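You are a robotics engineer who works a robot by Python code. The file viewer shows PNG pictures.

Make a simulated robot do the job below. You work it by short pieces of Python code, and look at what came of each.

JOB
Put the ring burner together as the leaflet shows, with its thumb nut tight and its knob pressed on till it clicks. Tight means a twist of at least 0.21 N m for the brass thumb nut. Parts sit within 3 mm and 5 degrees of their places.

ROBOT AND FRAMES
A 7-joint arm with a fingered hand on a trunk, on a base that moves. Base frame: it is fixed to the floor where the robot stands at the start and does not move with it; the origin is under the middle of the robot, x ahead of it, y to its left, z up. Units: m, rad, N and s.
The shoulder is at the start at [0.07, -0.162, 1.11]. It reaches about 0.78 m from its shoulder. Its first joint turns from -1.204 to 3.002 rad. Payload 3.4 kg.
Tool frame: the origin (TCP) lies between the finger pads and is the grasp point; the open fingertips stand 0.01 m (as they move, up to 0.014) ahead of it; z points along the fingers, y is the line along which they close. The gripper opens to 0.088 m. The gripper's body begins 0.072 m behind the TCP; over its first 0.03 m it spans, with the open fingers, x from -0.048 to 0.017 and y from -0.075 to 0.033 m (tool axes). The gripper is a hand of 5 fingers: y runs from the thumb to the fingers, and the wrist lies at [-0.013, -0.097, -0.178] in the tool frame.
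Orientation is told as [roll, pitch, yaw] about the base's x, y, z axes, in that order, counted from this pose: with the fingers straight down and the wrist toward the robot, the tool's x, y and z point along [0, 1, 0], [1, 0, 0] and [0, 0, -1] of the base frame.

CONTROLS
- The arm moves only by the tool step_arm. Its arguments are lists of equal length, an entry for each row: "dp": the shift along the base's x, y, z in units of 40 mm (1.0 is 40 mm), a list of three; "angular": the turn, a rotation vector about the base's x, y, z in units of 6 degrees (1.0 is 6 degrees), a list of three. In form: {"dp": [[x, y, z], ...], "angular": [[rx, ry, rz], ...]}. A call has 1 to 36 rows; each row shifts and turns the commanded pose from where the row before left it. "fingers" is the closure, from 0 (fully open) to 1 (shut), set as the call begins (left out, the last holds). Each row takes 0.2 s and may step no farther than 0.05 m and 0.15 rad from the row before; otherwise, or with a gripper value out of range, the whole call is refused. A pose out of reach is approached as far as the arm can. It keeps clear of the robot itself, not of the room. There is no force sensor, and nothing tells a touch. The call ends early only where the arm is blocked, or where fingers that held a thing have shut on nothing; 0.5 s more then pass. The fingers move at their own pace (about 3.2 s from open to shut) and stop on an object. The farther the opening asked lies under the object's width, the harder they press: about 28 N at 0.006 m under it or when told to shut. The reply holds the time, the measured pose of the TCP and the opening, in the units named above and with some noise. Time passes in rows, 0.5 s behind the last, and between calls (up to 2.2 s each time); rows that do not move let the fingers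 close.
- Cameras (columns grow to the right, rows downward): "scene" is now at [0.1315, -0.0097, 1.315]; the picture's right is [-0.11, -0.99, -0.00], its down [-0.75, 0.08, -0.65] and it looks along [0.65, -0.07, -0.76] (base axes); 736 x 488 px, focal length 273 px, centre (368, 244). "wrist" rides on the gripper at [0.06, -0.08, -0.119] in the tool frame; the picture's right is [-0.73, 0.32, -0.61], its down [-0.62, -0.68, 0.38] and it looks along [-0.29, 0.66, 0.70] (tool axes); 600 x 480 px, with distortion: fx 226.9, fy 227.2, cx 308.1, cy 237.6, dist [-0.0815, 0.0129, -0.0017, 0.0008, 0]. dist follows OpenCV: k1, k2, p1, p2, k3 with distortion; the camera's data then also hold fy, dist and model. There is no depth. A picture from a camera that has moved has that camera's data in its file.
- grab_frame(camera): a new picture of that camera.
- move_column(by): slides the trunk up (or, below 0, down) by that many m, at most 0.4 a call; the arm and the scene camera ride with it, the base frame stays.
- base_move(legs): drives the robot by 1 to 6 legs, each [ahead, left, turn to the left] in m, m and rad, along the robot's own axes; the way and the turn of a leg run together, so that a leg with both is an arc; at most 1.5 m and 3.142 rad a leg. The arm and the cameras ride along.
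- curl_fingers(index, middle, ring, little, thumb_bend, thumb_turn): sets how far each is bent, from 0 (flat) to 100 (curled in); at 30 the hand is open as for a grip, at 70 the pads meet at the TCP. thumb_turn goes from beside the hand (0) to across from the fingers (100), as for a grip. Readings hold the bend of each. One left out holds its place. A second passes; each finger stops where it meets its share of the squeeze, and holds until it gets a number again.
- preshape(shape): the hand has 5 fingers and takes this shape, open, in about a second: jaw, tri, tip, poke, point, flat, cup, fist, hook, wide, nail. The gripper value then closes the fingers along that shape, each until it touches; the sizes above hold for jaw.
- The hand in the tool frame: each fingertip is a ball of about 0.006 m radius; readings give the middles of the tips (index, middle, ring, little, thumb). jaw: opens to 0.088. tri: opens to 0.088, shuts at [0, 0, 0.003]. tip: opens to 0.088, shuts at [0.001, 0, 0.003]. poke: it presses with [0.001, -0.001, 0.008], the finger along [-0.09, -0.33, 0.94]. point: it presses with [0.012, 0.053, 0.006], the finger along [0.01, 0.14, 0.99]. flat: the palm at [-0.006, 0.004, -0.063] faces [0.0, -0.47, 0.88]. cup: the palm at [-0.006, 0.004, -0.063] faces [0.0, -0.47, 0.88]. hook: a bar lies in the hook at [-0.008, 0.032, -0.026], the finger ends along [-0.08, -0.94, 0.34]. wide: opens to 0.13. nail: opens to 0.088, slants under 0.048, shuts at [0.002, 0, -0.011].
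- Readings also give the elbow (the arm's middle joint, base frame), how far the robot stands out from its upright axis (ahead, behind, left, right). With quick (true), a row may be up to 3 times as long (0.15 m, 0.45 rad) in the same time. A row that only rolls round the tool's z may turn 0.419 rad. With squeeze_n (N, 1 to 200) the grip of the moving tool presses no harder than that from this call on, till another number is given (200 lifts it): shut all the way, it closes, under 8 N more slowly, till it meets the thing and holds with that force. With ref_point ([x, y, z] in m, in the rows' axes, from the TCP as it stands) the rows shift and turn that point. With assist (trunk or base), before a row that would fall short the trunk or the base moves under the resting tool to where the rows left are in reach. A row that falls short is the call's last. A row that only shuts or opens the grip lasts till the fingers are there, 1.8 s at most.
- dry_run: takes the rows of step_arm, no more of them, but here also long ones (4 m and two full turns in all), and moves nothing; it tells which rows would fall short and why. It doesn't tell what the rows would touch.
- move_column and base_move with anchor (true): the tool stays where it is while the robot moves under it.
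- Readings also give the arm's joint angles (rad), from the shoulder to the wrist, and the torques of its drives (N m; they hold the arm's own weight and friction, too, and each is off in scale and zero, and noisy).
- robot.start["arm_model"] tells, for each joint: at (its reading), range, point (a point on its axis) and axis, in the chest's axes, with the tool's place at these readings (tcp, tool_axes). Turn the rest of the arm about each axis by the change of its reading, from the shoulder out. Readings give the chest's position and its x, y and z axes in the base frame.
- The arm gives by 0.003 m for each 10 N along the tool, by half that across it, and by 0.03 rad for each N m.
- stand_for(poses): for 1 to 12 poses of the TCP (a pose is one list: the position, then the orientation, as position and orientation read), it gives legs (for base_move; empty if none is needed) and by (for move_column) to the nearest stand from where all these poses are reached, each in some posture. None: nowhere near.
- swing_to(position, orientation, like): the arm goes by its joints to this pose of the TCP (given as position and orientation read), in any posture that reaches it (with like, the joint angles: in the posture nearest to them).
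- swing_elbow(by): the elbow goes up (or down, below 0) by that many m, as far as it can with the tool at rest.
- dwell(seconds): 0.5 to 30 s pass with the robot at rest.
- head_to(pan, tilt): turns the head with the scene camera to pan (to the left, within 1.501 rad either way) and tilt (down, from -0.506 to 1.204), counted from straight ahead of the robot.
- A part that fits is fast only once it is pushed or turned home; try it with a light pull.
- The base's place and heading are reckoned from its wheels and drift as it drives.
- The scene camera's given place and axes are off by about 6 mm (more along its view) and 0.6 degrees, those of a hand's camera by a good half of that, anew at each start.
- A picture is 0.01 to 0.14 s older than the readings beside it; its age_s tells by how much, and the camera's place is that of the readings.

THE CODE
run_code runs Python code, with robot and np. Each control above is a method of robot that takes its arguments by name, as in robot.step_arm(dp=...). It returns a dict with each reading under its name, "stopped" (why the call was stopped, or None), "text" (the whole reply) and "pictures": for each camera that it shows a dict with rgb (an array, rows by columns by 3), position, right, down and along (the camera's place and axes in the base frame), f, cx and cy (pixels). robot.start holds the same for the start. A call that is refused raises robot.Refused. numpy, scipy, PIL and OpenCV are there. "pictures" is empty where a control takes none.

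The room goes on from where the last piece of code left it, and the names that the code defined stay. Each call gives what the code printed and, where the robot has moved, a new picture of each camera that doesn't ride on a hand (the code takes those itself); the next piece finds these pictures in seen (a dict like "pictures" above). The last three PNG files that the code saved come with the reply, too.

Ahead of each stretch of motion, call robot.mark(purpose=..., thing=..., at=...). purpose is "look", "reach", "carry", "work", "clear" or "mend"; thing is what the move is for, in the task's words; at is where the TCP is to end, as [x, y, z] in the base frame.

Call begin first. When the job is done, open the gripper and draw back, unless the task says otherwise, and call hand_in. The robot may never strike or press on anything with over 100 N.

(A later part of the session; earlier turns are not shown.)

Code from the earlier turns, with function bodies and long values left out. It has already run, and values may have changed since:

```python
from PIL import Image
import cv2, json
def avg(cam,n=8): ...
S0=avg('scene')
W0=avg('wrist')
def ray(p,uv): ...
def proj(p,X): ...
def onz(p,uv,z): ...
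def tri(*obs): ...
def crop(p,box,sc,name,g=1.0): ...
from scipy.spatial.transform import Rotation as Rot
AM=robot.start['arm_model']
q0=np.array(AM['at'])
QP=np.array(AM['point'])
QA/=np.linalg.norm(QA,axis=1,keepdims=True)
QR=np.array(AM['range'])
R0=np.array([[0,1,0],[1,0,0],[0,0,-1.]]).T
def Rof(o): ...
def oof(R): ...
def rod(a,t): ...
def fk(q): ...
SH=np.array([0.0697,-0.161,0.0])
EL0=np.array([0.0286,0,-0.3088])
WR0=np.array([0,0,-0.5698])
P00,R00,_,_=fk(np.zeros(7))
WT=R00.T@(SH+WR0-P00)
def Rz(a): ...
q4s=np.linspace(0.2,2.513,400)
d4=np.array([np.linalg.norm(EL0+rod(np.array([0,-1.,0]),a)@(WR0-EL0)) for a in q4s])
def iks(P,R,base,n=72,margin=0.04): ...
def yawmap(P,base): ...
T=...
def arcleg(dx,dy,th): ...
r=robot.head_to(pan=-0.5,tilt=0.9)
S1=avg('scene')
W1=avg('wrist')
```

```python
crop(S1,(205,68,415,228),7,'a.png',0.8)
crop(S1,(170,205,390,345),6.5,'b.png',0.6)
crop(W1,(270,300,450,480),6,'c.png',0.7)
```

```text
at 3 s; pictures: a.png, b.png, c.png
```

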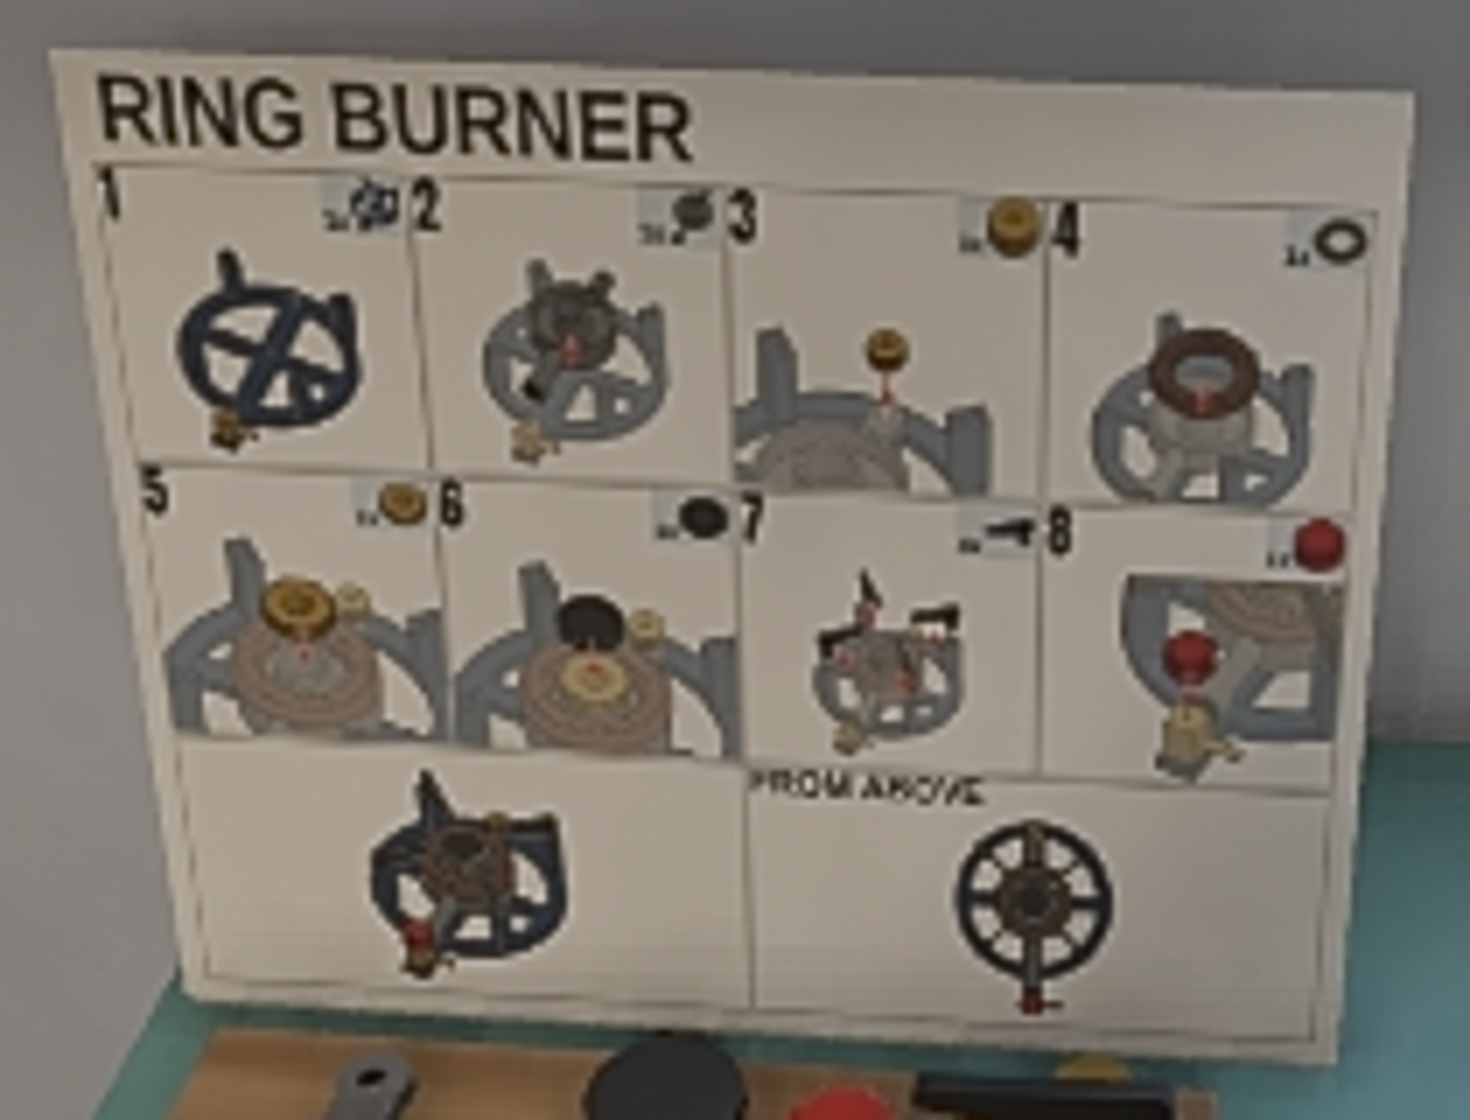

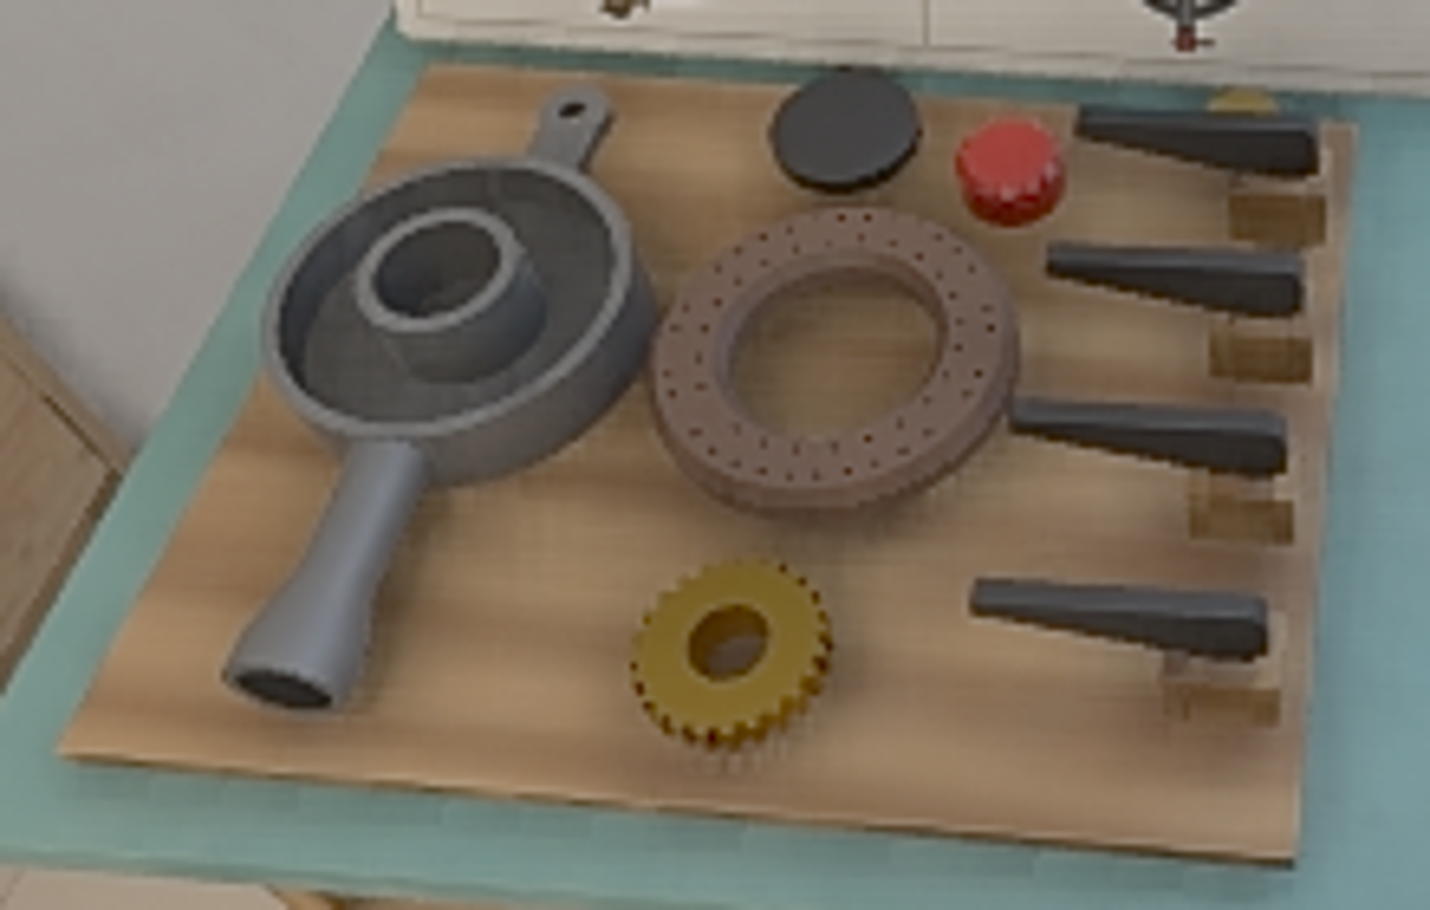

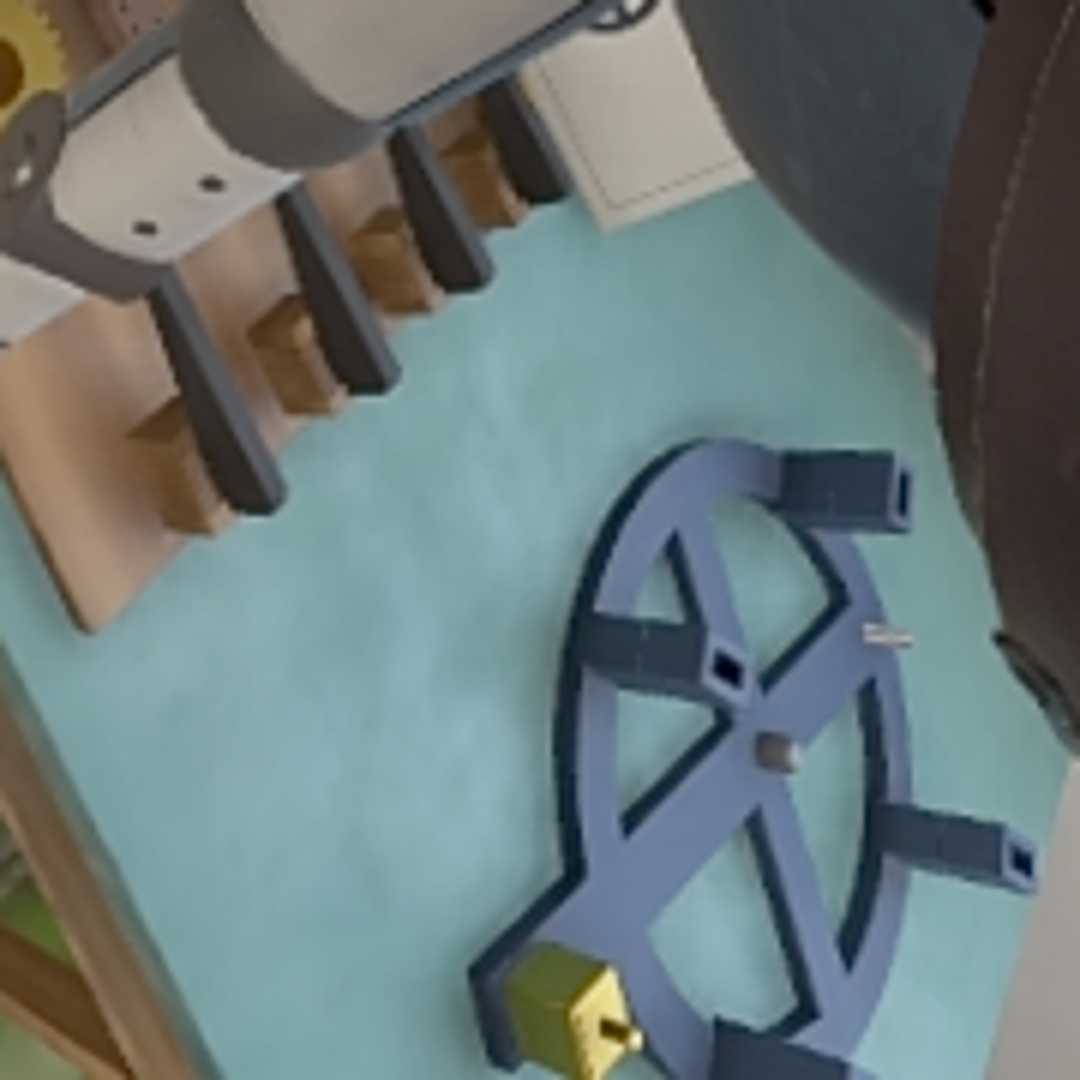

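```python
class St: pass
st=St(); st.P=np.array(r['position']); st.R=Rof(r['orientation']); st.r=r
def Y(deg,roll=0,pitch=0): return Rof(np.radians([roll,pitch,deg]))
def mkrows(wps,v=0.03,w=0.13,P=None,R=None,ease=True,blend=0.0):
    # wps: list of (P,R); returns list of poses, time-parametrised, corners rounded
    P=st.P if P is None else P; R=st.R if R is None else R
    Ps=[np.array(P,float)];Rs=[R];ts=[0.]
    for wp in wps:
        p=np.array(wp[0],float);rr=Rs[-1] if wp[1] is None else wp[1]; vv=wp[2] if len(wp)>2 else v
        a=np.linalg.norm(Rot.from_matrix(rr@Rs[-1].T).as_rotvec())
        ts.append(ts[-1]+max(np.linalg.norm(p-Ps[-1])/vv,a/w,1e-3));Ps.append(p);Rs.append(rr)
    Tt=ts[-1]
    if ease and Tt>2.5:
        n=int(np.ceil(Tt+1)); wt=np.ones(n); wt[0]=wt[-1]=0.5
    else:
        n=max(1,int(np.ceil(Tt-1e-6))); wt=np.ones(n)
    tt=np.cumsum(wt)/wt.sum()*Tt; tt[-1]=Tt
    from scipy.spatial.transform import Slerp
    sl=Slerp(ts,Rot.from_matrix(np.array(Rs))); Ps=np.array(Ps)
    f=lambda t:np.array([np.interp(t,ts,Ps[:,k]) for k in range(3)])
    out=[]
    for t in tt:
        b=min(blend,t,Tt-t)
        out.append((np.mean([f(t+s*b) for s in np.linspace(-1,1,9)],0),sl(min(t,Tt)).as_matrix()))
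    return out
def torows(poses,P=None,R=None):
    P=st.P if P is None else P; R=st.R if R is None else R
    dp=[];an=[]
    for p,rr in poses:
        dp.append(((p-P)/0.04).tolist()); an.append((Rot.from_matrix(rr@R.T).as_rotvec()/np.radians(6)).tolist()); P,R=p,rr
    return dp,an
def brief(r):
    print('t',r['clock'],'P',r['position'],'err mm',np.round((np.array(r['position'])-st.P)*1000,1),'ori',np.round(np.degrees(r['orientation']),1),'w',r['grip_width'],'stop',r['stopped'])
def run(poses,quiet=False,**kw):
    for i in range(0,len(poses),36):
        ch=poses[i:i+36]; dp,an=torows(ch)
        r=robot.step_arm(dp=dp,angular=an,**kw); st.r=r
        st.P,st.R=ch[-1][0].copy(),ch[-1][1].copy()
        if not quiet: brief(r)
        if r['stopped']:
            print(r['text']); st.P=np.array(r['position']); st.R=Rof(r['orientation']); break
    return r
def go(wps,v=0.03,w=0.13,blend=1.0,ease=True,**kw): return run(mkrows(wps,v,w,blend=blend,ease=ease),**kw)
def dry(wps):
    poses=[];R=st.R
    for wp in wps:
        R=R if wp[1] is None else wp[1]; poses.append((np.array(wp[0],float),R))
    dp,an=torows(poses); print(robot.dry_run(dp=dp,angular=an)['text'])
V={'S0':S0,'W0':W0,'S1':S1,'W1':W1}
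for k in V: V[k]['stand']=int(k[1]); V[k]['cam']='scene' if k[0]=='S' else 'wrist'
V['W0']['r']=V['S0']['r']={k:v for k,v in robot.start.items() if k!='pictures'}; V['W1']['r']=V['S1']['r']=r
st.stand=1
def snap(i,n=6,cams=('scene','wrist')):
    for c in cams:
        p=avg(c,n); p['stand']=st.stand; p['cam']=c; p['r']=st.r; p['cmd']=(st.P.copy(),st.R.copy()); V[c[0].upper()+str(i)]=p
dry([((0.5,0.17,1.0),Y(5)),((0.6,0.25,0.9),Y(0)),((0.6,0.25,0.81),Y(0)),((0.6,0.25,0.93),Y(0)),((0.62,-0.05,0.95),Y(-6)),((0.69,-0.335,0.93),Y(-13)),((0.69,-0.335,0.82),Y(-13))])
print(tri((S0,(242,242.5)),(W0,(217,180)),(S1,(237.4,246.4)),(W1,(287.3,237.7))))
```

```text
would fall short: row 6, 7 (row 6: joint 3, 6 at its end (1 is at the shoulder); short by 0.205 m and 0.087 rad; another posture of the arm reaches the last pose; with assist the robot looks for a place from which the rows are in reach)
fingertips at the last pose, as now bent (base frame): [[0.739, -0.34, 0.818], [0.737, -0.354, 0.817], [0.734, -0.367, 0.82], [0.729, -0.38, 0.836], [0.642, -0.322, 0.819]]
(array([0.5757, 0.2428, 0.8348]), [array([-2.7,  1.8]), array([-0.1,  0.6]), array([ 1.3, -0.3]), array([2.1, 0.3])])
at 3 s; pictures: scene
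```

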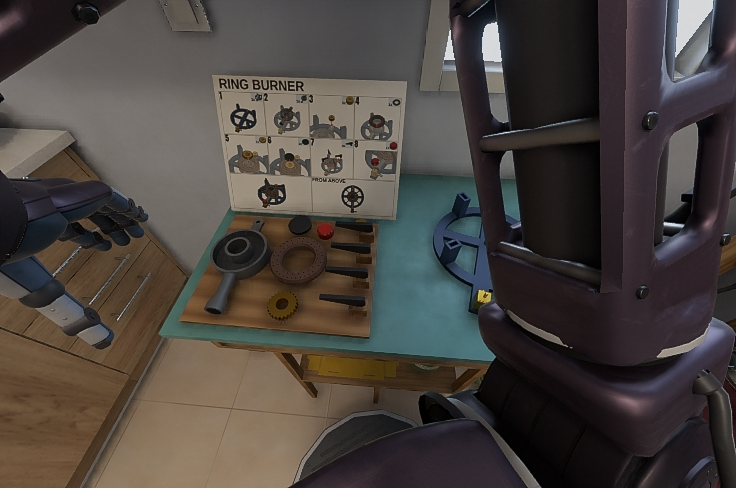

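```python
def curbase(dz=0):
    r=st.r; c=r['chest position']; a=r['chest axes'][0]; return (c[0],c[1],np.arctan2(a[1],a[0]),c[2]+dz)
def planpath(poses,base,qs=None,verbose=True):
    # widest-margin continuous joint path
    layers=[]
    for i,(p,R) in enumerate(poses):
        q,e=iks(p,R,base if not isinstance(base,list) else base[i],n=120,margin=0.0)
        if len(q)==0: return None,('no ik',i,np.round(p,3))
        layers.append((q,e,np.minimum(q-QR[:,0],QR[:,1]-q).min(1)))
    sc=layers[0][2].copy()
    if qs is not None:
        d=np.abs(layers[0][0]-qs).max(1); sc=np.where(d<=d.min()+0.15,1.0,-9)
    bp=[]
    for i in range(1,len(layers)):
        D=np.abs(layers[i][0][:,None]-layers[i-1][0][None]).max(2)
        M=np.where(D<0.45,np.minimum(sc[None],layers[i][2][:,None])-1e-3*D,-9); bp.append(M.argmax(1)); sc=M.max(1)
        if sc.max()<-1: return None,('break',i,np.round(poses[i][0],3))
    j=sc.argmax(); best=sc[j]; path=[j]
    for b in bp[::-1]: j=b[j]; path.append(j)
    path=path[::-1]
    return [(layers[i][0][j],layers[i][1][j]) for i,j in enumerate(path)],round(float(best),2)
ps=mkrows([((0.58,0.245,0.92),Y(0)),((0.62,0,0.95),Y(-5)),((0.68,-0.33,0.93),Y(-13)),((0.68,-0.33,0.82),Y(-13))],P=np.array([0.58,0.245,0.82]),R=Y(0))
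for bx,by,bh in [(0.12,-0.1235,0.616),(0.12,-0.1235,0.3),(0.12,-0.1235,0.0),(0.12,-0.05,0.0),(0.12,-0.05,0.3)]:
  for bz in (1.11,1.16,1.21,1.26,1.31):
    pa,b=planpath(ps,(bx,by,bh,bz)); print(bx,by,bh,bz,b, None if pa is None else (np.round(pa[0][1],2),np.round(pa[len(pa)//2][1],2),np.round(pa[-1][1],2),np.round(pa[-1][0],2)))
```

```text
0.12 -0.1235 0.616 1.11 ('break', 16, array([ 0.644, -0.134,  0.942])) None
0.12 -0.1235 0.616 1.16 ('break', 18, array([ 0.655, -0.192,  0.938])) None
0.12 -0.1235 0.616 1.21 0.08 (array([0.47, 0.01, 1.15]), array([ 0.56, -0.29,  1.27]), array([ 0.47, -0.45,  1.2 ]), array([-0.85,  1.62, -0.02,  1.84,  0.33, -0.76,  2.  ]))
0.12 -0.1235 0.616 1.26 0.12 (array([0.45, 0.  , 1.14]), array([ 0.57, -0.28,  1.28]), array([ 0.5 , -0.42,  1.22]), array([ 1.36,  1.4 , -2.4 ,  1.69,  0.18, -0.7 ,  2.25]))
0.12 -0.1235 0.616 1.31 ('no ik', 0, array([0.58 , 0.245, 0.835])) None
0.12 -0.1235 0.3 1.11 ('no ik', 0, array([0.58 , 0.245, 0.835])) None
0.12 -0.1235 0.3 1.16 ('no ik', 0, array([0.58 , 0.245, 0.835])) None
0.12 -0.1235 0.3 1.21 ('no ik', 0, array([0.58 , 0.245, 0.835])) None
0.12 -0.1235 0.3 1.26 ('no ik', 0, array([0.58 , 0.245, 0.835])) None
0.12 -0.1235 0.3 1.31 ('no ik', 0, array([0.58 , 0.245, 0.835])) None
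0.12 -0.1235 0.0 1.11 ('no ik', 0, array([0.58 , 0.245, 0.835])) None
0.12 -0.1235 0.0 1.16 ('no ik', 0, array([0.58 , 0.245, 0.835])) None
0.12 -0.1235 0.0 1.21 ('no ik', 0, array([0.58 , 0.245, 0.835])) None
0.12 -0.1235 0.0 1.26 ('no ik', 0, array([0.58 , 0.245, 0.835])) None
0.12 -0.1235 0.0 1.31 ('no ik', 0, array([0.58 , 0.245, 0.835])) None
0.12 -0.05 0.0 1.11 ('no ik', 0, array([0.58 , 0.245, 0.835])) None
0.12 -0.05 0.0 1.16 ('no ik', 0, array([0.58 , 0.245, 0.835])) None
0.12 -0.05 0.0 1.21 ('no ik', 0, array([0.58 , 0.245, 0.835])) None
0.12 -0.05 0.0 1.26 ('no ik', 0, array([0.58 , 0.245, 0.835])) None
0.12 -0.05 0.0 1.31 ('no ik', 0, array([0.58 , 0.245, 0.835])) None
0.12 -0.05 0.3 1.11 0.15 (array([ 0.49, -0.  ,  1.13]), array([ 0.49, -0.31,  1.23]), array([ 0.39, -0.45,  1.11]), array([ 1.92,  1.43, -2.37,  1.85,  0.78, -0.85,  1.35]))
0.12 -0.05 0.3 1.16 0.15 (array([ 0.48, -0.  ,  1.13]), array([ 0.5 , -0.3 ,  1.26]), array([ 0.4 , -0.44,  1.14]), array([ 1.58,  1.37, -2.18,  1.76,  0.64, -0.75,  1.49]))
0.12 -0.05 0.3 1.21 0.15 (array([ 0.47, -0.  ,  1.13]), array([ 0.52, -0.29,  1.27]), array([ 0.43, -0.43,  1.18]), array([ 1.45,  1.27, -2.22,  1.65,  0.49, -0.65,  1.71]))
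0.12 -0.05 0.3 1.26 0.14 (array([ 0.44, -0.01,  1.11]), array([ 0.53, -0.28,  1.29]), array([ 0.44, -0.41,  1.2 ]), array([ 1.25,  1.17, -2.15,  1.5 ,  0.35, -0.57,  1.88]))
0.12 -0.05 0.3 1.31 ('no ik', 0, array([0.58 , 0.245, 0.835])) None
at 3 s; pictures: none, as the robot has not moved
```

```python
robot.mark(purpose='reach',thing='burner body',at=[0.58,0.245,0.82])
r=robot.preshape(shape='tri'); print(r['fingertips'],r['bend'])
r=go([((0.46,0.17,1.0),Y(5))]); snap(2)
print(r['text'])
crop(V['W2'],(0,0,600,480),2.4,'b.png',0.8)
```

```text
[[0.0078, 0.0484, 0.0017], [-0.0073, 0.0508, 0.0032], [-0.0215, -0.0058, -0.0422], [-0.0312, -0.0078, -0.0458], [0.0006, -0.0503, 0.0012]] [31.0, 30.0, 92.0, 92.0, 30.0, 97.0]
t 6.2 P [0.4614, 0.1715, 1.0011] err mm [1.4 1.5 1.1] ori [-0.2  0.2  5.1] w 0.0865 stop None
clock: 6.2
position: [0.4614, 0.1715, 1.0011]
orientation: [-0.004, 0.003, 0.089]
grip_width: 0.0865
shape: tri
bend: [31.0, 30.0, 95.0, 96.0, 30.0, 97.0]
fingertips: [[0.0078, 0.0484, 0.0017], [-0.0073, 0.0508, 0.0032], [-0.0208, -0.0062, -0.0467], [-0.0308, -0.0077, -0.0515], [0.0006, -0.0503, 0.0012]]
joint angles: [2.375, -0.03, -2.169, 1.88, -1.429, 1.23, -0.929]
joint torques: [10.4, 1.92, 2.26, -3.29, -0.48, 0.28, 0.02]
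elbow: [0.4327, -0.0591, 1.3214]
joints allow a turn about the tool's z of: [0.698, -1.745]
trunk travel left (down, up): [-0.596, 0.344]
robot x, y, heading: [0.1185, -0.1219, 0.618]
stands out: [0.504, 0.261, 0.261, 0.261]
chest position: [0.1205, -0.1232, 1.1101]
chest axes: [[0.8162, 0.5778, -0.0006], [-0.5778, 0.8162, 0.0005], [0.0007, -0.0001, 1.0]]
head pan, tilt: [-0.497, 0.901]
at 6 s; pictures: scene, b.png
```

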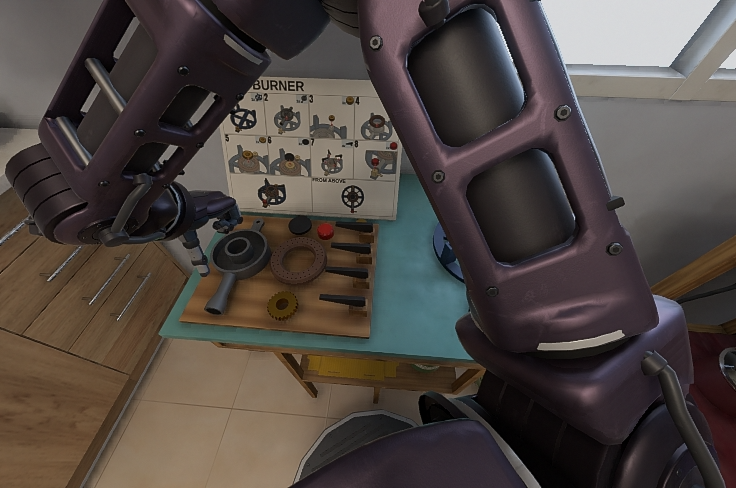

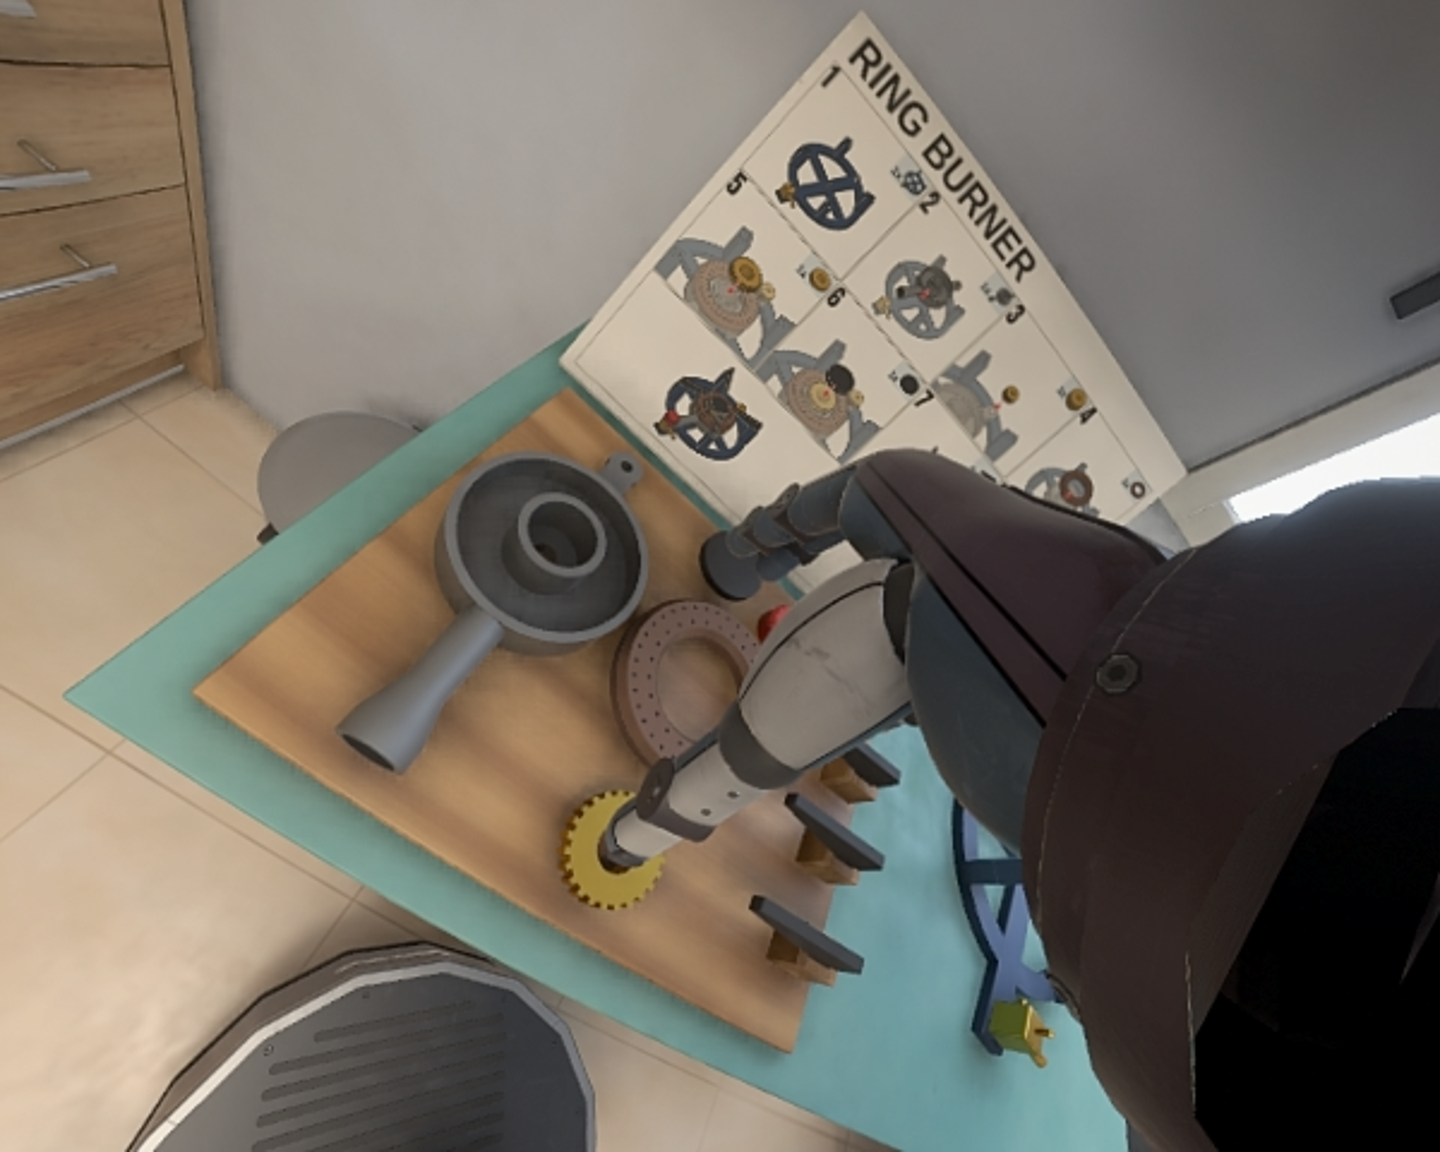

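```python
r=go([((0.565,0.238,0.895),Y(0))]); snap(3)
print(r['text'])
crop(V['W3'],(0,0,600,480),2.4,'b.png',0.8)
```

```text
t 8.1 P [0.5662, 0.2399, 0.8951] err mm [1.2 1.9 0.1] ori [-0.1  0.1 -0.1] w 0.0865 stop None
clock: 8.1
position: [0.5662, 0.2399, 0.8951]
orientation: [-0.001, 0.001, -0.001]
grip_width: 0.0865
shape: tri
bend: [31.0, 30.0, 95.0, 96.0, 30.0, 97.0]
fingertips: [[0.0078, 0.0484, 0.0017], [-0.0073, 0.0508, 0.0032], [-0.0208, -0.0062, -0.0467], [-0.0308, -0.0077, -0.0515], [0.0006, -0.0503, 0.0012]]
joint angles: [1.826, -0.026, -2.107, 1.323, -1.798, 1.358, -1.129]
joint torques: [13.21, 0.47, 3.47, -2.79, -0.49, 0.3, -0.01]
elbow: [0.4987, -0.0136, 1.1706]
joints allow a turn about the tool's z of: [0.524, -1.396]
trunk travel left (down, up): [-0.596, 0.344]
robot x, y, heading: [0.1185, -0.1219, 0.618]
stands out: [0.628, 0.261, 0.261, 0.261]
chest position: [0.1215, -0.1234, 1.1101]
chest axes: [[0.8162, 0.5778, -0.0012], [-0.5778, 0.8162, 0.0007], [0.0014, 0.0001, 1.0]]
head pan, tilt: [-0.497, 0.901]
at 8 s; pictures: scene, b.png
```

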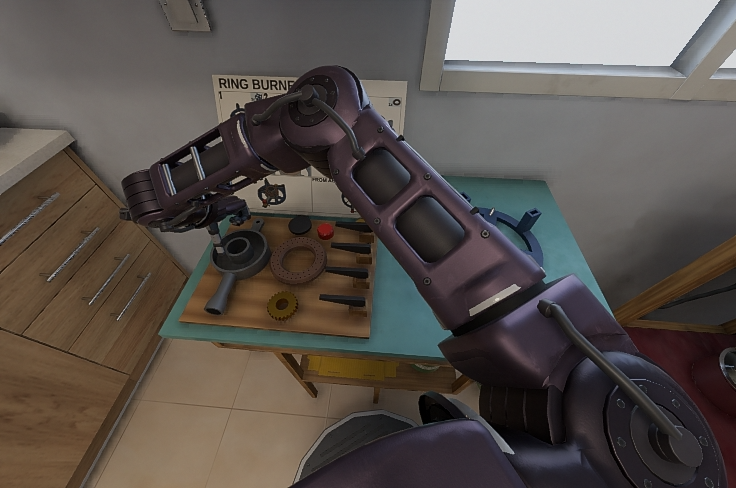

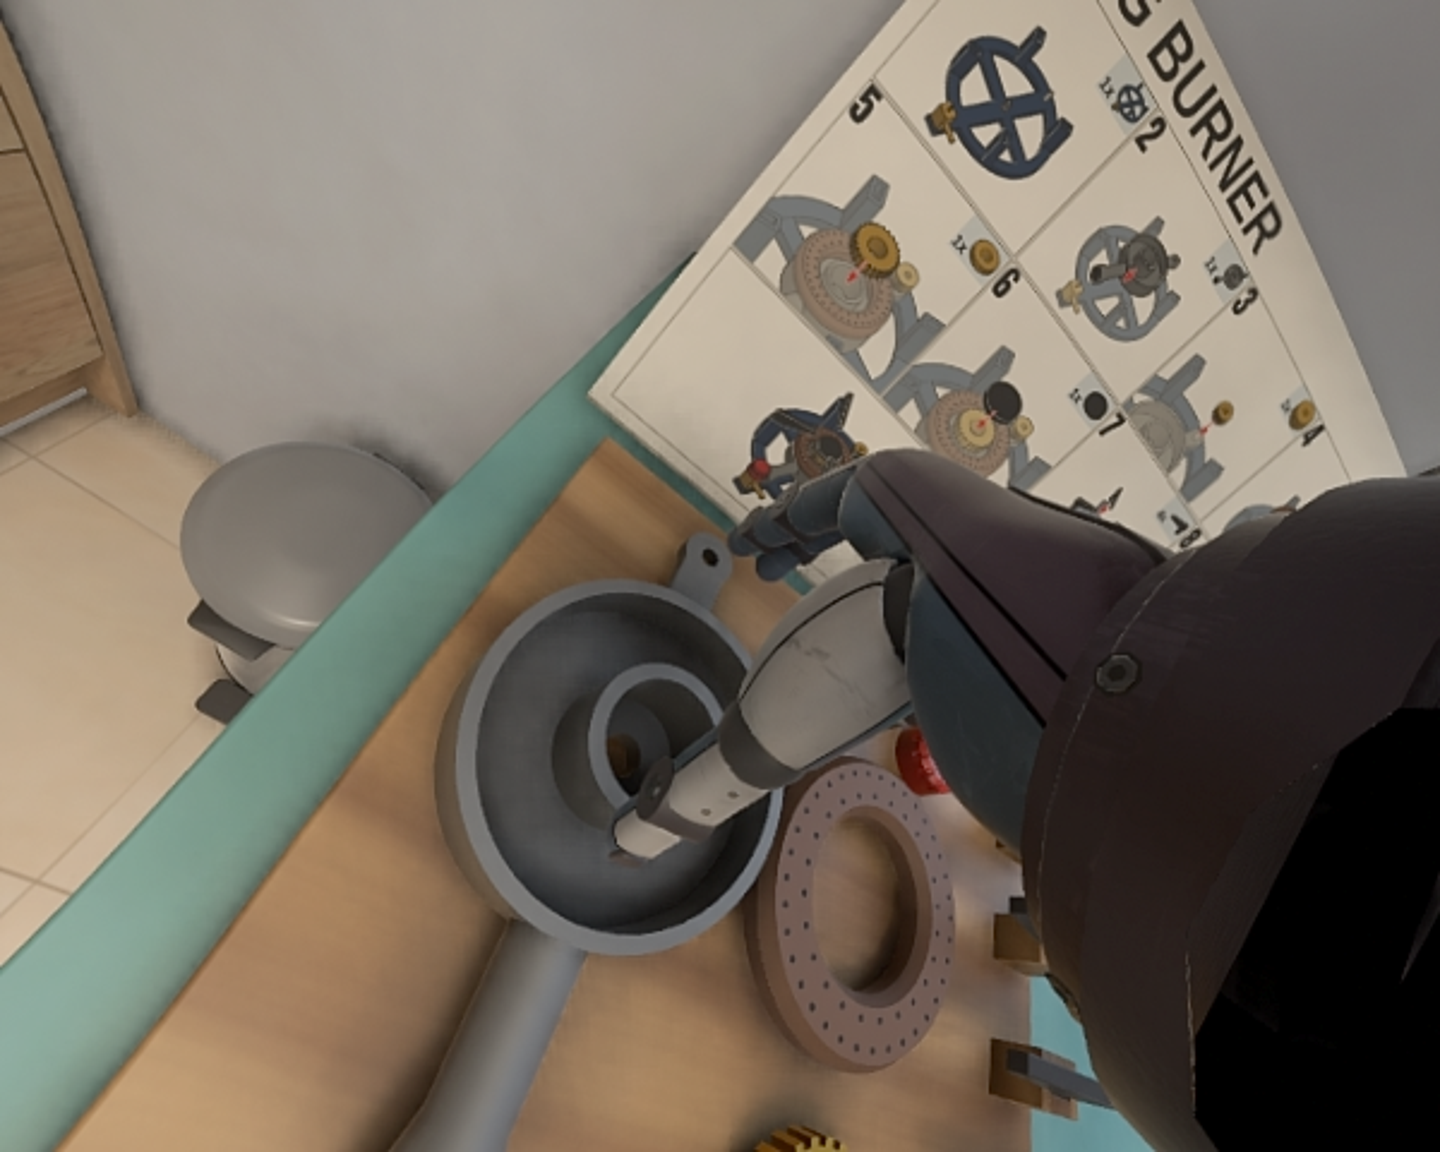

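```python
from scipy.optimize import least_squares
from scipy.ndimage import map_coordinates, gaussian_filter
CAL={'scene':np.zeros(6),'wrist':np.zeros(6),'stand':{0:np.zeros(3),1:np.zeros(3)},'view':{}}
def C(k,cal=None):
    cal=cal or CAL; p=V[k]; q={kk:p[kk] for kk in p if kk in('rgb','f','fy','cx','cy','dist')}
    R=np.c_[p['right'],p['down'],p['along']]; c=cal[p['cam']]+cal['view'].get(k,0)
    pos=p['position']+R@c[:3]; R=R@Rot.from_rotvec(c[3:]).as_matrix()
    s=cal['stand'][p['stand']]; pos=Rz(s[2])@pos+[s[0],s[1],0]; R=Rz(s[2])@R
    q.update(position=pos,right=R[:,0],down=R[:,1],along=R[:,2]); return q
def px(u,v,box=(0,0),sc=1): return ((u+0.5)/sc-0.5+box[0],(v+0.5)/sc-0.5+box[1])
OBS={
'trayNL':{'S0':px(121,768,(180,190),6),'W0':px(86,438,(110,130),5),'S1':px(59,749,(170,205),6.5),'W1':px(414,464,sc=2),'W2':px(194,690,sc=2.4)},
'trayFL':{'S0':px(288,171,(180,190),6),'W0':px(533,68,(110,130),5),'S1':px(427,64,(170,205),6.5),'W2':px(567,388,sc=2.4),'W3':px(607,437,sc=2.4)},
'trayNR':{'S0':px(1211,642,(180,190),6),'S1':px(1296,856,(170,205),6.5),'W1':px(92,633,(270,300),6),'W2':px(792,1053,sc=2.4)},
'tabNL':{'S0':px(9,866,(180,190),6),'W0':px(33,393,(90,120),4),'S1':px(317,666,sc=2),'W1':px(373,445,sc=2),'W2':px(63,694,sc=2.4)},
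'lug':{'S0':px(437,187,(180,190),6),'W0':px(632,178,(110,130),5),'S1':px(573,109,(170,205),6.5),'W2':px(626,466,sc=2.4),'W3':px(710,556,sc=2.4)},
'leafTL':{'W0':px(472,58,(200,15),5),'S1':px(48,48,(205,68),7),'W1':px(803,297,sc=2),'W2':px(862,11,sc=2.4)},
'leafTR':{'S0':px(1092,55,(190,70),6),'W0':px(1058,722,(200,15),5),'S1':px(1413,92,(205,68),7),'W2':px(1187,472,sc=2.4)},
'leafBL':{'S0':px(255,157,(180,190),6),'W0':px(74,604,(200,15),5),'S1':px(186,997,(205,68),7),'W1':px(608,406,sc=2),'W2':px(560,359,sc=2.4),'W3':px(589,393,sc=2.4)},
'pin':{'S0':px(1081,258,(190,140),4),'W1':px(788,755,(270,300),6)},
'postNL':{'S0':px(980,275,(190,140),4),'W1':px(727,668,(270,300),6),'S1':px(905,488,sc=2)},
'postFL':{'S0':px(974,129,(190,140),4),'W1':px(904,491,(270,300),6),'S1':px(927,392,sc=2)},
'tile':{'S1':px(464,817,sc=2),'W1':px(324,692,sc=2),'W2':px(354,902,sc=2.4),'S0':px(476,857,sc=2)},
}
PTS={}
def BA(viewsig=(0.0004,0.0012),verbose=True,fixstand=1):
    names=[n for n in OBS if len(OBS[n])>1]
    for n in names:
        if n not in PTS: PTS[n]=tri(*[(C(k),uv) for k,uv in OBS[n].items()])[0]
    views=sorted({k for n in names for k in OBS[n]}); stands=[s for s in sorted({V[k]['stand'] for k in views}) if s!=fixstand]
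    idx={k:[i for i,n in enumerate(names) if k in OBS[n]] for k in views}; uv={k:np.array([OBS[names[i]][k] for i in idx[k]]) for k in views}
    sg={k:np.array([0.2 if names[i][0]=='_' else 0.5 for i in idx[k]])[:,None] for k in views}
    x0=np.r_[CAL['scene'],CAL['wrist'],np.ravel([CAL['stand'][s] for s in stands]),np.ravel([CAL['view'].get(k,np.zeros(6)) for k in views]),np.ravel([PTS[n] for n in names])]
    def un(x):
        cal={'scene':x[:6],'wrist':x[6:12],'stand':dict(CAL['stand']),'view':dict(CAL['view'])};o=12
        for s in stands: cal['stand'][s]=x[o:o+3];o+=3
        for k in views: cal['view'][k]=x[o:o+6];o+=6
        return cal,x[o:].reshape(-1,3)
    def f(x):
        cal,X=un(x); res=[((proj(C(k,cal),X[idx[k]])-uv[k])/sg[k]).ravel() for k in views]
        res=[np.sign(a)*np.sqrt(4*np.log1p(a*a/4)) for a in res]
        res+=[cal['scene']/np.r_[[.005]*3,[.008]*3],cal['wrist']/np.r_[[.003]*3,[.005]*3]]+[cal['stand'][s]/[.02,.02,.03] for s in stands]+[cal['view'][k]/np.repeat(viewsig,3) for k in views]
        return np.concatenate(res)
    so=least_squares(f,x0,x_scale=0.001,method='lm'); cal,X=un(so.x); CAL.update(cal)
    for n,x in zip(names,X): PTS[n]=x
    sd=np.sqrt(np.diag(np.linalg.inv(so.jac.T@so.jac)))
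    if verbose:
        print('scene',cal['scene']*1000,sd[:6]*1000,'\nwrist',cal['wrist']*1000,sd[6:12]*1000,cal['stand'])
        for k in views: print(k,len(idx[k]),'rms',np.round(np.sqrt(np.mean((proj(C(k),X[idx[k]])-uv[k])**2)),2),np.round(cal['view'][k]*1000,1))
BA()
for n in OBS: print(n,PTS[n])
```

```text
scene [-2.5459  0.8369 -3.2824 -1.7542 -6.1198 -7.5612] [2.6078 2.8467 2.6684 3.7457 4.3013 3.8072] 
wrist [ 0.8631  3.113   0.1132 -4.4733  3.3179  3.129 ] [2.4212 2.1046 2.3071 2.9324 2.7796 3.4369] {0: array([ 0.0009, -0.0022,  0.0072]), 1: array([0., 0., 0.])}
S0 11 rms 12.49 [-0.  -0.  -0.   0.2 -0.1 -0.1]
S1 11 rms 0.17 [-0.   0.  -0.  -0.2  0.  -0.1]
W0 7 rms 0.26 [-0.   0.   0.  -0.3 -0.1  0.1]
W1 9 rms 2.32 [ 0.1  0.   0.  -0.3  0.5 -0.2]
W2 9 rms 32.43 [ 0.  -0.1 -0.   0.5 -0.   0.4]
W3 3 rms 0.08 [-0.1  0.1  0.  -0.1 -0.2 -0. ]
trayNL [0.3959 0.2947 0.8242]
trayFL [0.67   0.306  0.8255]
trayNR [ 0.4102 -0.062   0.8236]
tabNL [0.3698 0.3253 0.8147]
lug [0.648  0.2368 0.8334]
leafTL [0.8381 0.3328 1.0789]
leafTR [ 0.8605 -0.0835  1.0779]
leafBL [0.6881 0.3262 0.8222]
pin [ 0.6516 -0.2974  0.8425]
postNL [ 0.5958 -0.2074  0.8844]
postFL [ 0.7446 -0.2418  0.8831]
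tile [0.2736 0.1448 0.7996]
at 8 s; pictures: none, as the robot has not moved
```

```python
del OBS['tile']
def gray(k):
    if 'g' not in V[k]: V[k]['g']=V[k]['rgb'].astype(np.float32).mean(2)
    return V[k]['g']
def samp(k,X,color=False):
    uv=proj(C(k),X.reshape(-1,3))
    if color: return np.stack([map_coordinates(V[k]['rgb'][...,c].astype(np.float32),[uv[:,1],uv[:,0]],order=3) for c in range(3)],-1).reshape(X.shape[:-1]+(3,))
    return cv2.remap(gray(k),uv[:,0].reshape(X.shape[:-1]).astype(np.float32),uv[:,1].reshape(X.shape[:-1]).astype(np.float32),cv2.INTER_CUBIC)
def grid(c,e1,e2,h,s):
    a=np.arange(-h,h+s/2,s); return c+a[None,:,None]*e1+a[:,None,None]*e2
def match(c,e1,e2,kref,k,h=0.022,s=0.001,m=6,sig=1.6,thr=0.9):
    if (c-C(k)['position'])@C(k)['along']<0.05: return None
    uv=proj(C(k),c)[0];H,Wd=gray(k).shape
    if not(8<uv[0]<Wd-8 and 8<uv[1]<H-8): return None
    A=gaussian_filter(samp(kref,grid(c,e1,e2,h+m*s,s)),sig)[m:-m,m:-m];B=gaussian_filter(samp(k,grid(c,e1,e2,h+m*s,s)),sig)
    M=cv2.matchTemplate(B,A,cv2.TM_CCOEFF_NORMED); i,j=np.unravel_index(M.argmax(),M.shape)
    if M.max()<thr or min(i,j)==0 or max(i,j)==2*m or A.std()<4: return None
    sub=lambda a,b,c:0.5*(a-c)/(a-2*b+c)
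    di=i-m+sub(*M[i-1:i+2,j]);dj=j-m+sub(*M[i,j-1:j+2])
    return tuple(proj(C(k),c+dj*s*e1+di*s*e2)[0])
BA(verbose=False)
def leafframe():
    o=PTS['leafTL'];e1=PTS['leafTR']-o;L1=np.linalg.norm(e1);e1=e1/L1;e2=PTS['leafBL']-o;e2=e2-e1*(e1@e2);L2=np.linalg.norm(e2);return o,e1,e2/L2
o,le1,le2=leafframe();ln=np.cross(le1,le2)
LP=[(130,108),(260,112),(400,118),(530,122),(650,128),(110,195),(380,205),(700,212),(1020,228),(1335,240),(270,350),(230,425),(570,340),(880,355),(1200,380),(155,490),(410,503),(715,518),(1015,530),(1315,545),(300,610),(592,625),(880,620),(1190,665),(465,865),(420,945),(1035,895),(1032,998),(810,788),(930,790)]
for i,uv in enumerate(LP):
    uv=px(*uv,(205,68),7);p=C('S1');d=ray(p,uv)[0];c=p['position']+d*((o-p['position'])@ln)/(d@ln)
    OBS['_L%d'%i]={'S1':uv};PTS['_L%d'%i]=c
def addleaf(k):
    n=0
    for nme in OBS:
        if nme.startswith('_L'):
            p=C('S1');d=ray(p,OBS[nme]['S1'])[0];c=p['position']+d*((PTS[nme]-p['position'])@d)
            m=match(c,le1,le2,'S1',k)
            if m: OBS[nme][k]=m;n+=1
    return n
for k in ['S0','W0','W1','W2','W3']: print(k,addleaf(k))
BA()
for n in OBS:
    if n[0]!='_':print(n,PTS[n])
def circ(c,r,n=72,ax=None,a0=0,a1=2*np.pi):
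    a=np.linspace(a0,a1,n,endpoint=False);X=np.c_[np.cos(a),np.sin(a),0*a]*r
    return np.array(c)+(X if ax is None else X@ax.T)
def show(k,box,sc,name,curves=(),pts=(),g=0.75):
    a=(255*(V[k]['rgb']/255.)**g).astype(np.uint8); im=Image.fromarray(a).crop(box); im=np.array(im.resize((int(im.width*sc),int(im.height*sc)),Image.BICUBIC)); p=C(k)
    cols=[(255,0,0),(0,255,0),(0,255,255),(255,0,255),(255,255,0),(255,255,255)]
    for i,cu in enumerate(curves):
        for u in (proj(p,cu)-box[:2]+0.5)*sc-0.5:
            if np.abs(u).max()<5000: cv2.circle(im,(int(round(u[0])),int(round(u[1]))),1,cols[i%6],-1)
    for u in ((proj(p,pts)-box[:2]+0.5)*sc-0.5 if len(pts) else []): cv2.drawMarker(im,(int(round(u[0])),int(round(u[1]))),(255,0,0),cv2.MARKER_CROSS,12,1)
    if name: Image.fromarray(im).save(name)
    return im
def ortho(k,c,h,s=0.0003,g=0.75,tick=0.01):
    # top view on plane z=c[2]: up = +x, left = +y
    im=np.clip(samp(k,grid(np.array(c,float),np.array([0,-1.,0]),np.array([-1.,0,0]),h,s),True),0,255); im=(255*(im/255)**g).astype(np.uint8).copy(); n=im.shape[0]
    for i in range(-int(h/tick),int(h/tick)+1):
        for j in range(-int(h/tick),int(h/tick)+1):
            cv2.circle(im,(int(round((h+j*tick)/s)),int(round((h+i*tick)/s))),2 if i==j==0 else 1,(255,0,0) if i==j==0 else (0,255,0),-1)
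    return im
def tile(ims,name,nc=3):
    H=max(i.shape[0] for i in ims);Wd=max(i.shape[1] for i in ims);nr=-(-len(ims)//nc);o=np.zeros((H*nr,Wd*min(nc,len(ims)),3),np.uint8)
    for n,i in enumerate(ims): o[n//nc*H:n//nc*H+i.shape[0],n%nc*Wd:n%nc*Wd+i.shape[1]]=i
    Image.fromarray(o).save(name)
bc=tri((C('S0'),(242,242.5)),(C('W0'),(217,180)),(C('S1'),(237.4,246.4)),(C('W1'),(287.3,237.7)),(C('W2'),px(563,535,sc=2.4))));print(bc)
tile([ortho(k,bc[0],0.075) for k in ['S0','S1','W0','W1','W2','W3']],'a.png')
```

```text
Traceback (most recent call last):
  File "code13", line 65
    bc=tri((C('S0'),(242,242.5)),(C('W0'),(217,180)),(C('S1'),(237.4,246.4)),(C('W1'),(287.3,237.7)),(C('W2'),px(563,535,sc=2.4))));print(bc)
                                                                                                                                  ^
SyntaxError: unmatched ')'
at 8 s; pictures: none, as the robot has not moved
```

```python
OBS.pop('tile',None)
def gray(k):
    if 'g' not in V[k]: V[k]['g']=V[k]['rgb'].astype(np.float32).mean(2)
    return V[k]['g']
def samp(k,X,color=False):
    uv=proj(C(k),X.reshape(-1,3))
    return cv2.remap(V[k]['rgb'].astype(np.float32) if color else gray(k),uv[:,0].reshape(X.shape[:-1]).astype(np.float32),uv[:,1].reshape(X.shape[:-1]).astype(np.float32),cv2.INTER_CUBIC)
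def grid(c,e1,e2,h,s):
    a=np.arange(-h,h+s/2,s); return c+a[None,:,None]*e1+a[:,None,None]*e2
def match(c,e1,e2,kref,k,h=0.022,s=0.001,m=6,sig=1.6,thr=0.9):
    if (c-C(k)['position'])@C(k)['along']<0.05: return None
    uv=proj(C(k),c)[0];H,Wd=gray(k).shape
    if not(8<uv[0]<Wd-8 and 8<uv[1]<H-8): return None
    A=gaussian_filter(samp(kref,grid(c,e1,e2,h+m*s,s)),sig)[m:-m,m:-m];B=gaussian_filter(samp(k,grid(c,e1,e2,h+m*s,s)),sig)
    M=cv2.matchTemplate(B,A,cv2.TM_CCOEFF_NORMED); i,j=np.unravel_index(M.argmax(),M.shape)
    if M.max()<thr or min(i,j)==0 or max(i,j)==2*m or A.std()<4: return None
    sub=lambda a,b,c:0.5*(a-c)/(a-2*b+c)
    di=i-m+sub(*M[i-1:i+2,j]);dj=j-m+sub(*M[i,j-1:j+2])
    return tuple(proj(C(k),c+dj*s*e1+di*s*e2)[0])
BA(verbose=False)
def leafframe():
    o=PTS['leafTL'];e1=PTS['leafTR']-o;L1=np.linalg.norm(e1);e1=e1/L1;e2=PTS['leafBL']-o;e2=e2-e1*(e1@e2);L2=np.linalg.norm(e2);return o,e1,e2/L2
o,le1,le2=leafframe();ln=np.cross(le1,le2)
LP=[(130,108),(260,112),(400,118),(530,122),(650,128),(110,195),(380,205),(700,212),(1020,228),(1335,240),(270,350),(230,425),(570,340),(880,355),(1200,380),(155,490),(410,503),(715,518),(1015,530),(1315,545),(300,610),(592,625),(880,620),(1190,665),(465,865),(420,945),(1035,895),(1032,998),(810,788),(930,790)]
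for i,uv in enumerate(LP):
    uv=px(*uv,(205,68),7);p=C('S1');d=ray(p,uv)[0];c=p['position']+d*((o-p['position'])@ln)/(d@ln)
    OBS['_L%d'%i]={'S1':uv};PTS['_L%d'%i]=c
def addleaf(k,m=6):
    n=0
    for nme in OBS:
        if nme.startswith('_L'):
            p=C('S1');d=ray(p,OBS[nme]['S1'])[0];c=p['position']+d*((PTS[nme]-p['position'])@d)
            mm=match(c,le1,le2,'S1',k,m=m)
            if mm: OBS[nme][k]=mm;n+=1
    return n
def circ(c,r,n=72,ax=None,a0=0,a1=2*np.pi):
    a=np.linspace(a0,a1,n,endpoint=False);X=np.c_[np.cos(a),np.sin(a),0*a]*r
    return np.array(c)+(X if ax is None else X@ax.T)
def show(k,box,sc,name,curves=(),pts=(),g=0.75):
    a=(255*(V[k]['rgb']/255.)**g).astype(np.uint8); im=Image.fromarray(a).crop(box); im=np.array(im.resize((int(im.width*sc),int(im.height*sc)),Image.BICUBIC)); p=C(k)
    cols=[(255,0,0),(0,255,0),(0,255,255),(255,0,255),(255,255,0),(255,255,255)]
    for i,cu in enumerate(curves):
        for u in (proj(p,cu)-box[:2]+0.5)*sc-0.5:
            if np.abs(u).max()<5000: cv2.circle(im,(int(round(u[0])),int(round(u[1]))),1,cols[i%6],-1)
    for u in ((proj(p,pts)-box[:2]+0.5)*sc-0.5 if len(pts) else []): cv2.drawMarker(im,(int(round(u[0])),int(round(u[1]))),(255,0,0),cv2.MARKER_CROSS,12,1)
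    if name: Image.fromarray(im).save(name)
    return im
def ortho(k,c,h,s=0.0003,g=0.75,tick=0.01):
    im=np.clip(samp(k,grid(np.array(c,float),np.array([0,-1.,0]),np.array([-1.,0,0]),h,s),True),0,255); im=(255*(im/255)**g).astype(np.uint8).copy(); n=im.shape[0]
    for i in range(-int(h/tick),int(h/tick)+1):
        for j in range(-int(h/tick),int(h/tick)+1):
            cv2.circle(im,(int(round((h+j*tick)/s)),int(round((h+i*tick)/s))),2 if i==j==0 else 1,(255,0,0) if i==j==0 else (0,255,0),-1)
    return im
def tile(ims,name,nc=3):
    H=max(i.shape[0] for i in ims);Wd=max(i.shape[1] for i in ims);nr=-(-len(ims)//nc);o=np.zeros((H*nr,Wd*min(nc,len(ims)),3),np.uint8)
    for n,i in enumerate(ims): o[n//nc*H:n//nc*H+i.shape[0],n%nc*Wd:n%nc*Wd+i.shape[1]]=i
    Image.fromarray(o).save(name)
for k in ['S0','W0','W1','W2','W3']: print(k,addleaf(k))
BA()
for n in OBS:
    if n[0]!='_':print(n,PTS[n])
bc=tri((C('S0'),(242,242.5)),(C('W0'),(217,180)),(C('S1'),(237.4,246.4)),(C('W1'),(287.3,237.7)),(C('W2'),px(563,535,sc=2.4)))
print(bc)
tile([ortho(k,bc[0],0.075) for k in ['S0','S1','W0','W1','W2','W3']],'a.png')
```

```text
S0 17
W0 27
W1 5
W2 21
W3 15
scene [-4.1342  1.6761 -2.9241  0.3165 -5.0605 -8.6505] [2.1167 2.531  2.3735 2.9759 3.1534 3.3346] 
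wrist [ 0.7532  2.6196 -0.263  -4.3017  4.238   2.1911] [2.2457 1.8903 2.2495 2.6423 2.1831 3.0302] {0: array([ 0.0009, -0.0023,  0.008 ]), 1: array([0., 0., 0.])}
S0 27 rms 0.18 [ 0.   0.  -0.  -0.2  0.1 -0. ]
S1 40 rms 0.1 [-0.1 -0.   0.   0.2 -0.2 -0.2]
W0 34 rms 0.14 [-0.  -0.   0.  -0.2  0.1 -0.4]
W1 13 rms 0.22 [ 0.1  0.1 -0.  -0.3  0.5  0. ]
W2 29 rms 0.11 [ 0.  -0.  -0.1  0.3  0.   0.8]
W3 18 rms 0.05 [-0.1  0.   0.  -0.1 -0.3 -0.3]
trayNL [0.396  0.295  0.8243]
trayFL [0.6696 0.3064 0.8264]
trayNR [ 0.4102 -0.0611  0.8251]
tabNL [0.37   0.3256 0.8146]
lug [0.6478 0.2373 0.8342]
leafTL [0.8366 0.3331 1.0797]
leafTR [ 0.859  -0.0818  1.0792]
leafBL [0.6877 0.3265 0.8231]
pin [ 0.6496 -0.2948  0.8455]
postNL [ 0.5943 -0.2054  0.887 ]
postFL [ 0.7426 -0.2396  0.8859]
(array([0.5491, 0.2332, 0.8631]), [array([ 0. , -0.1]), array([0.1, 1.1]), array([-0.1, -0.1]), array([ 0.5, -0.5]), array([-0.6, -0.4])])
at 8 s; pictures: a.png
```

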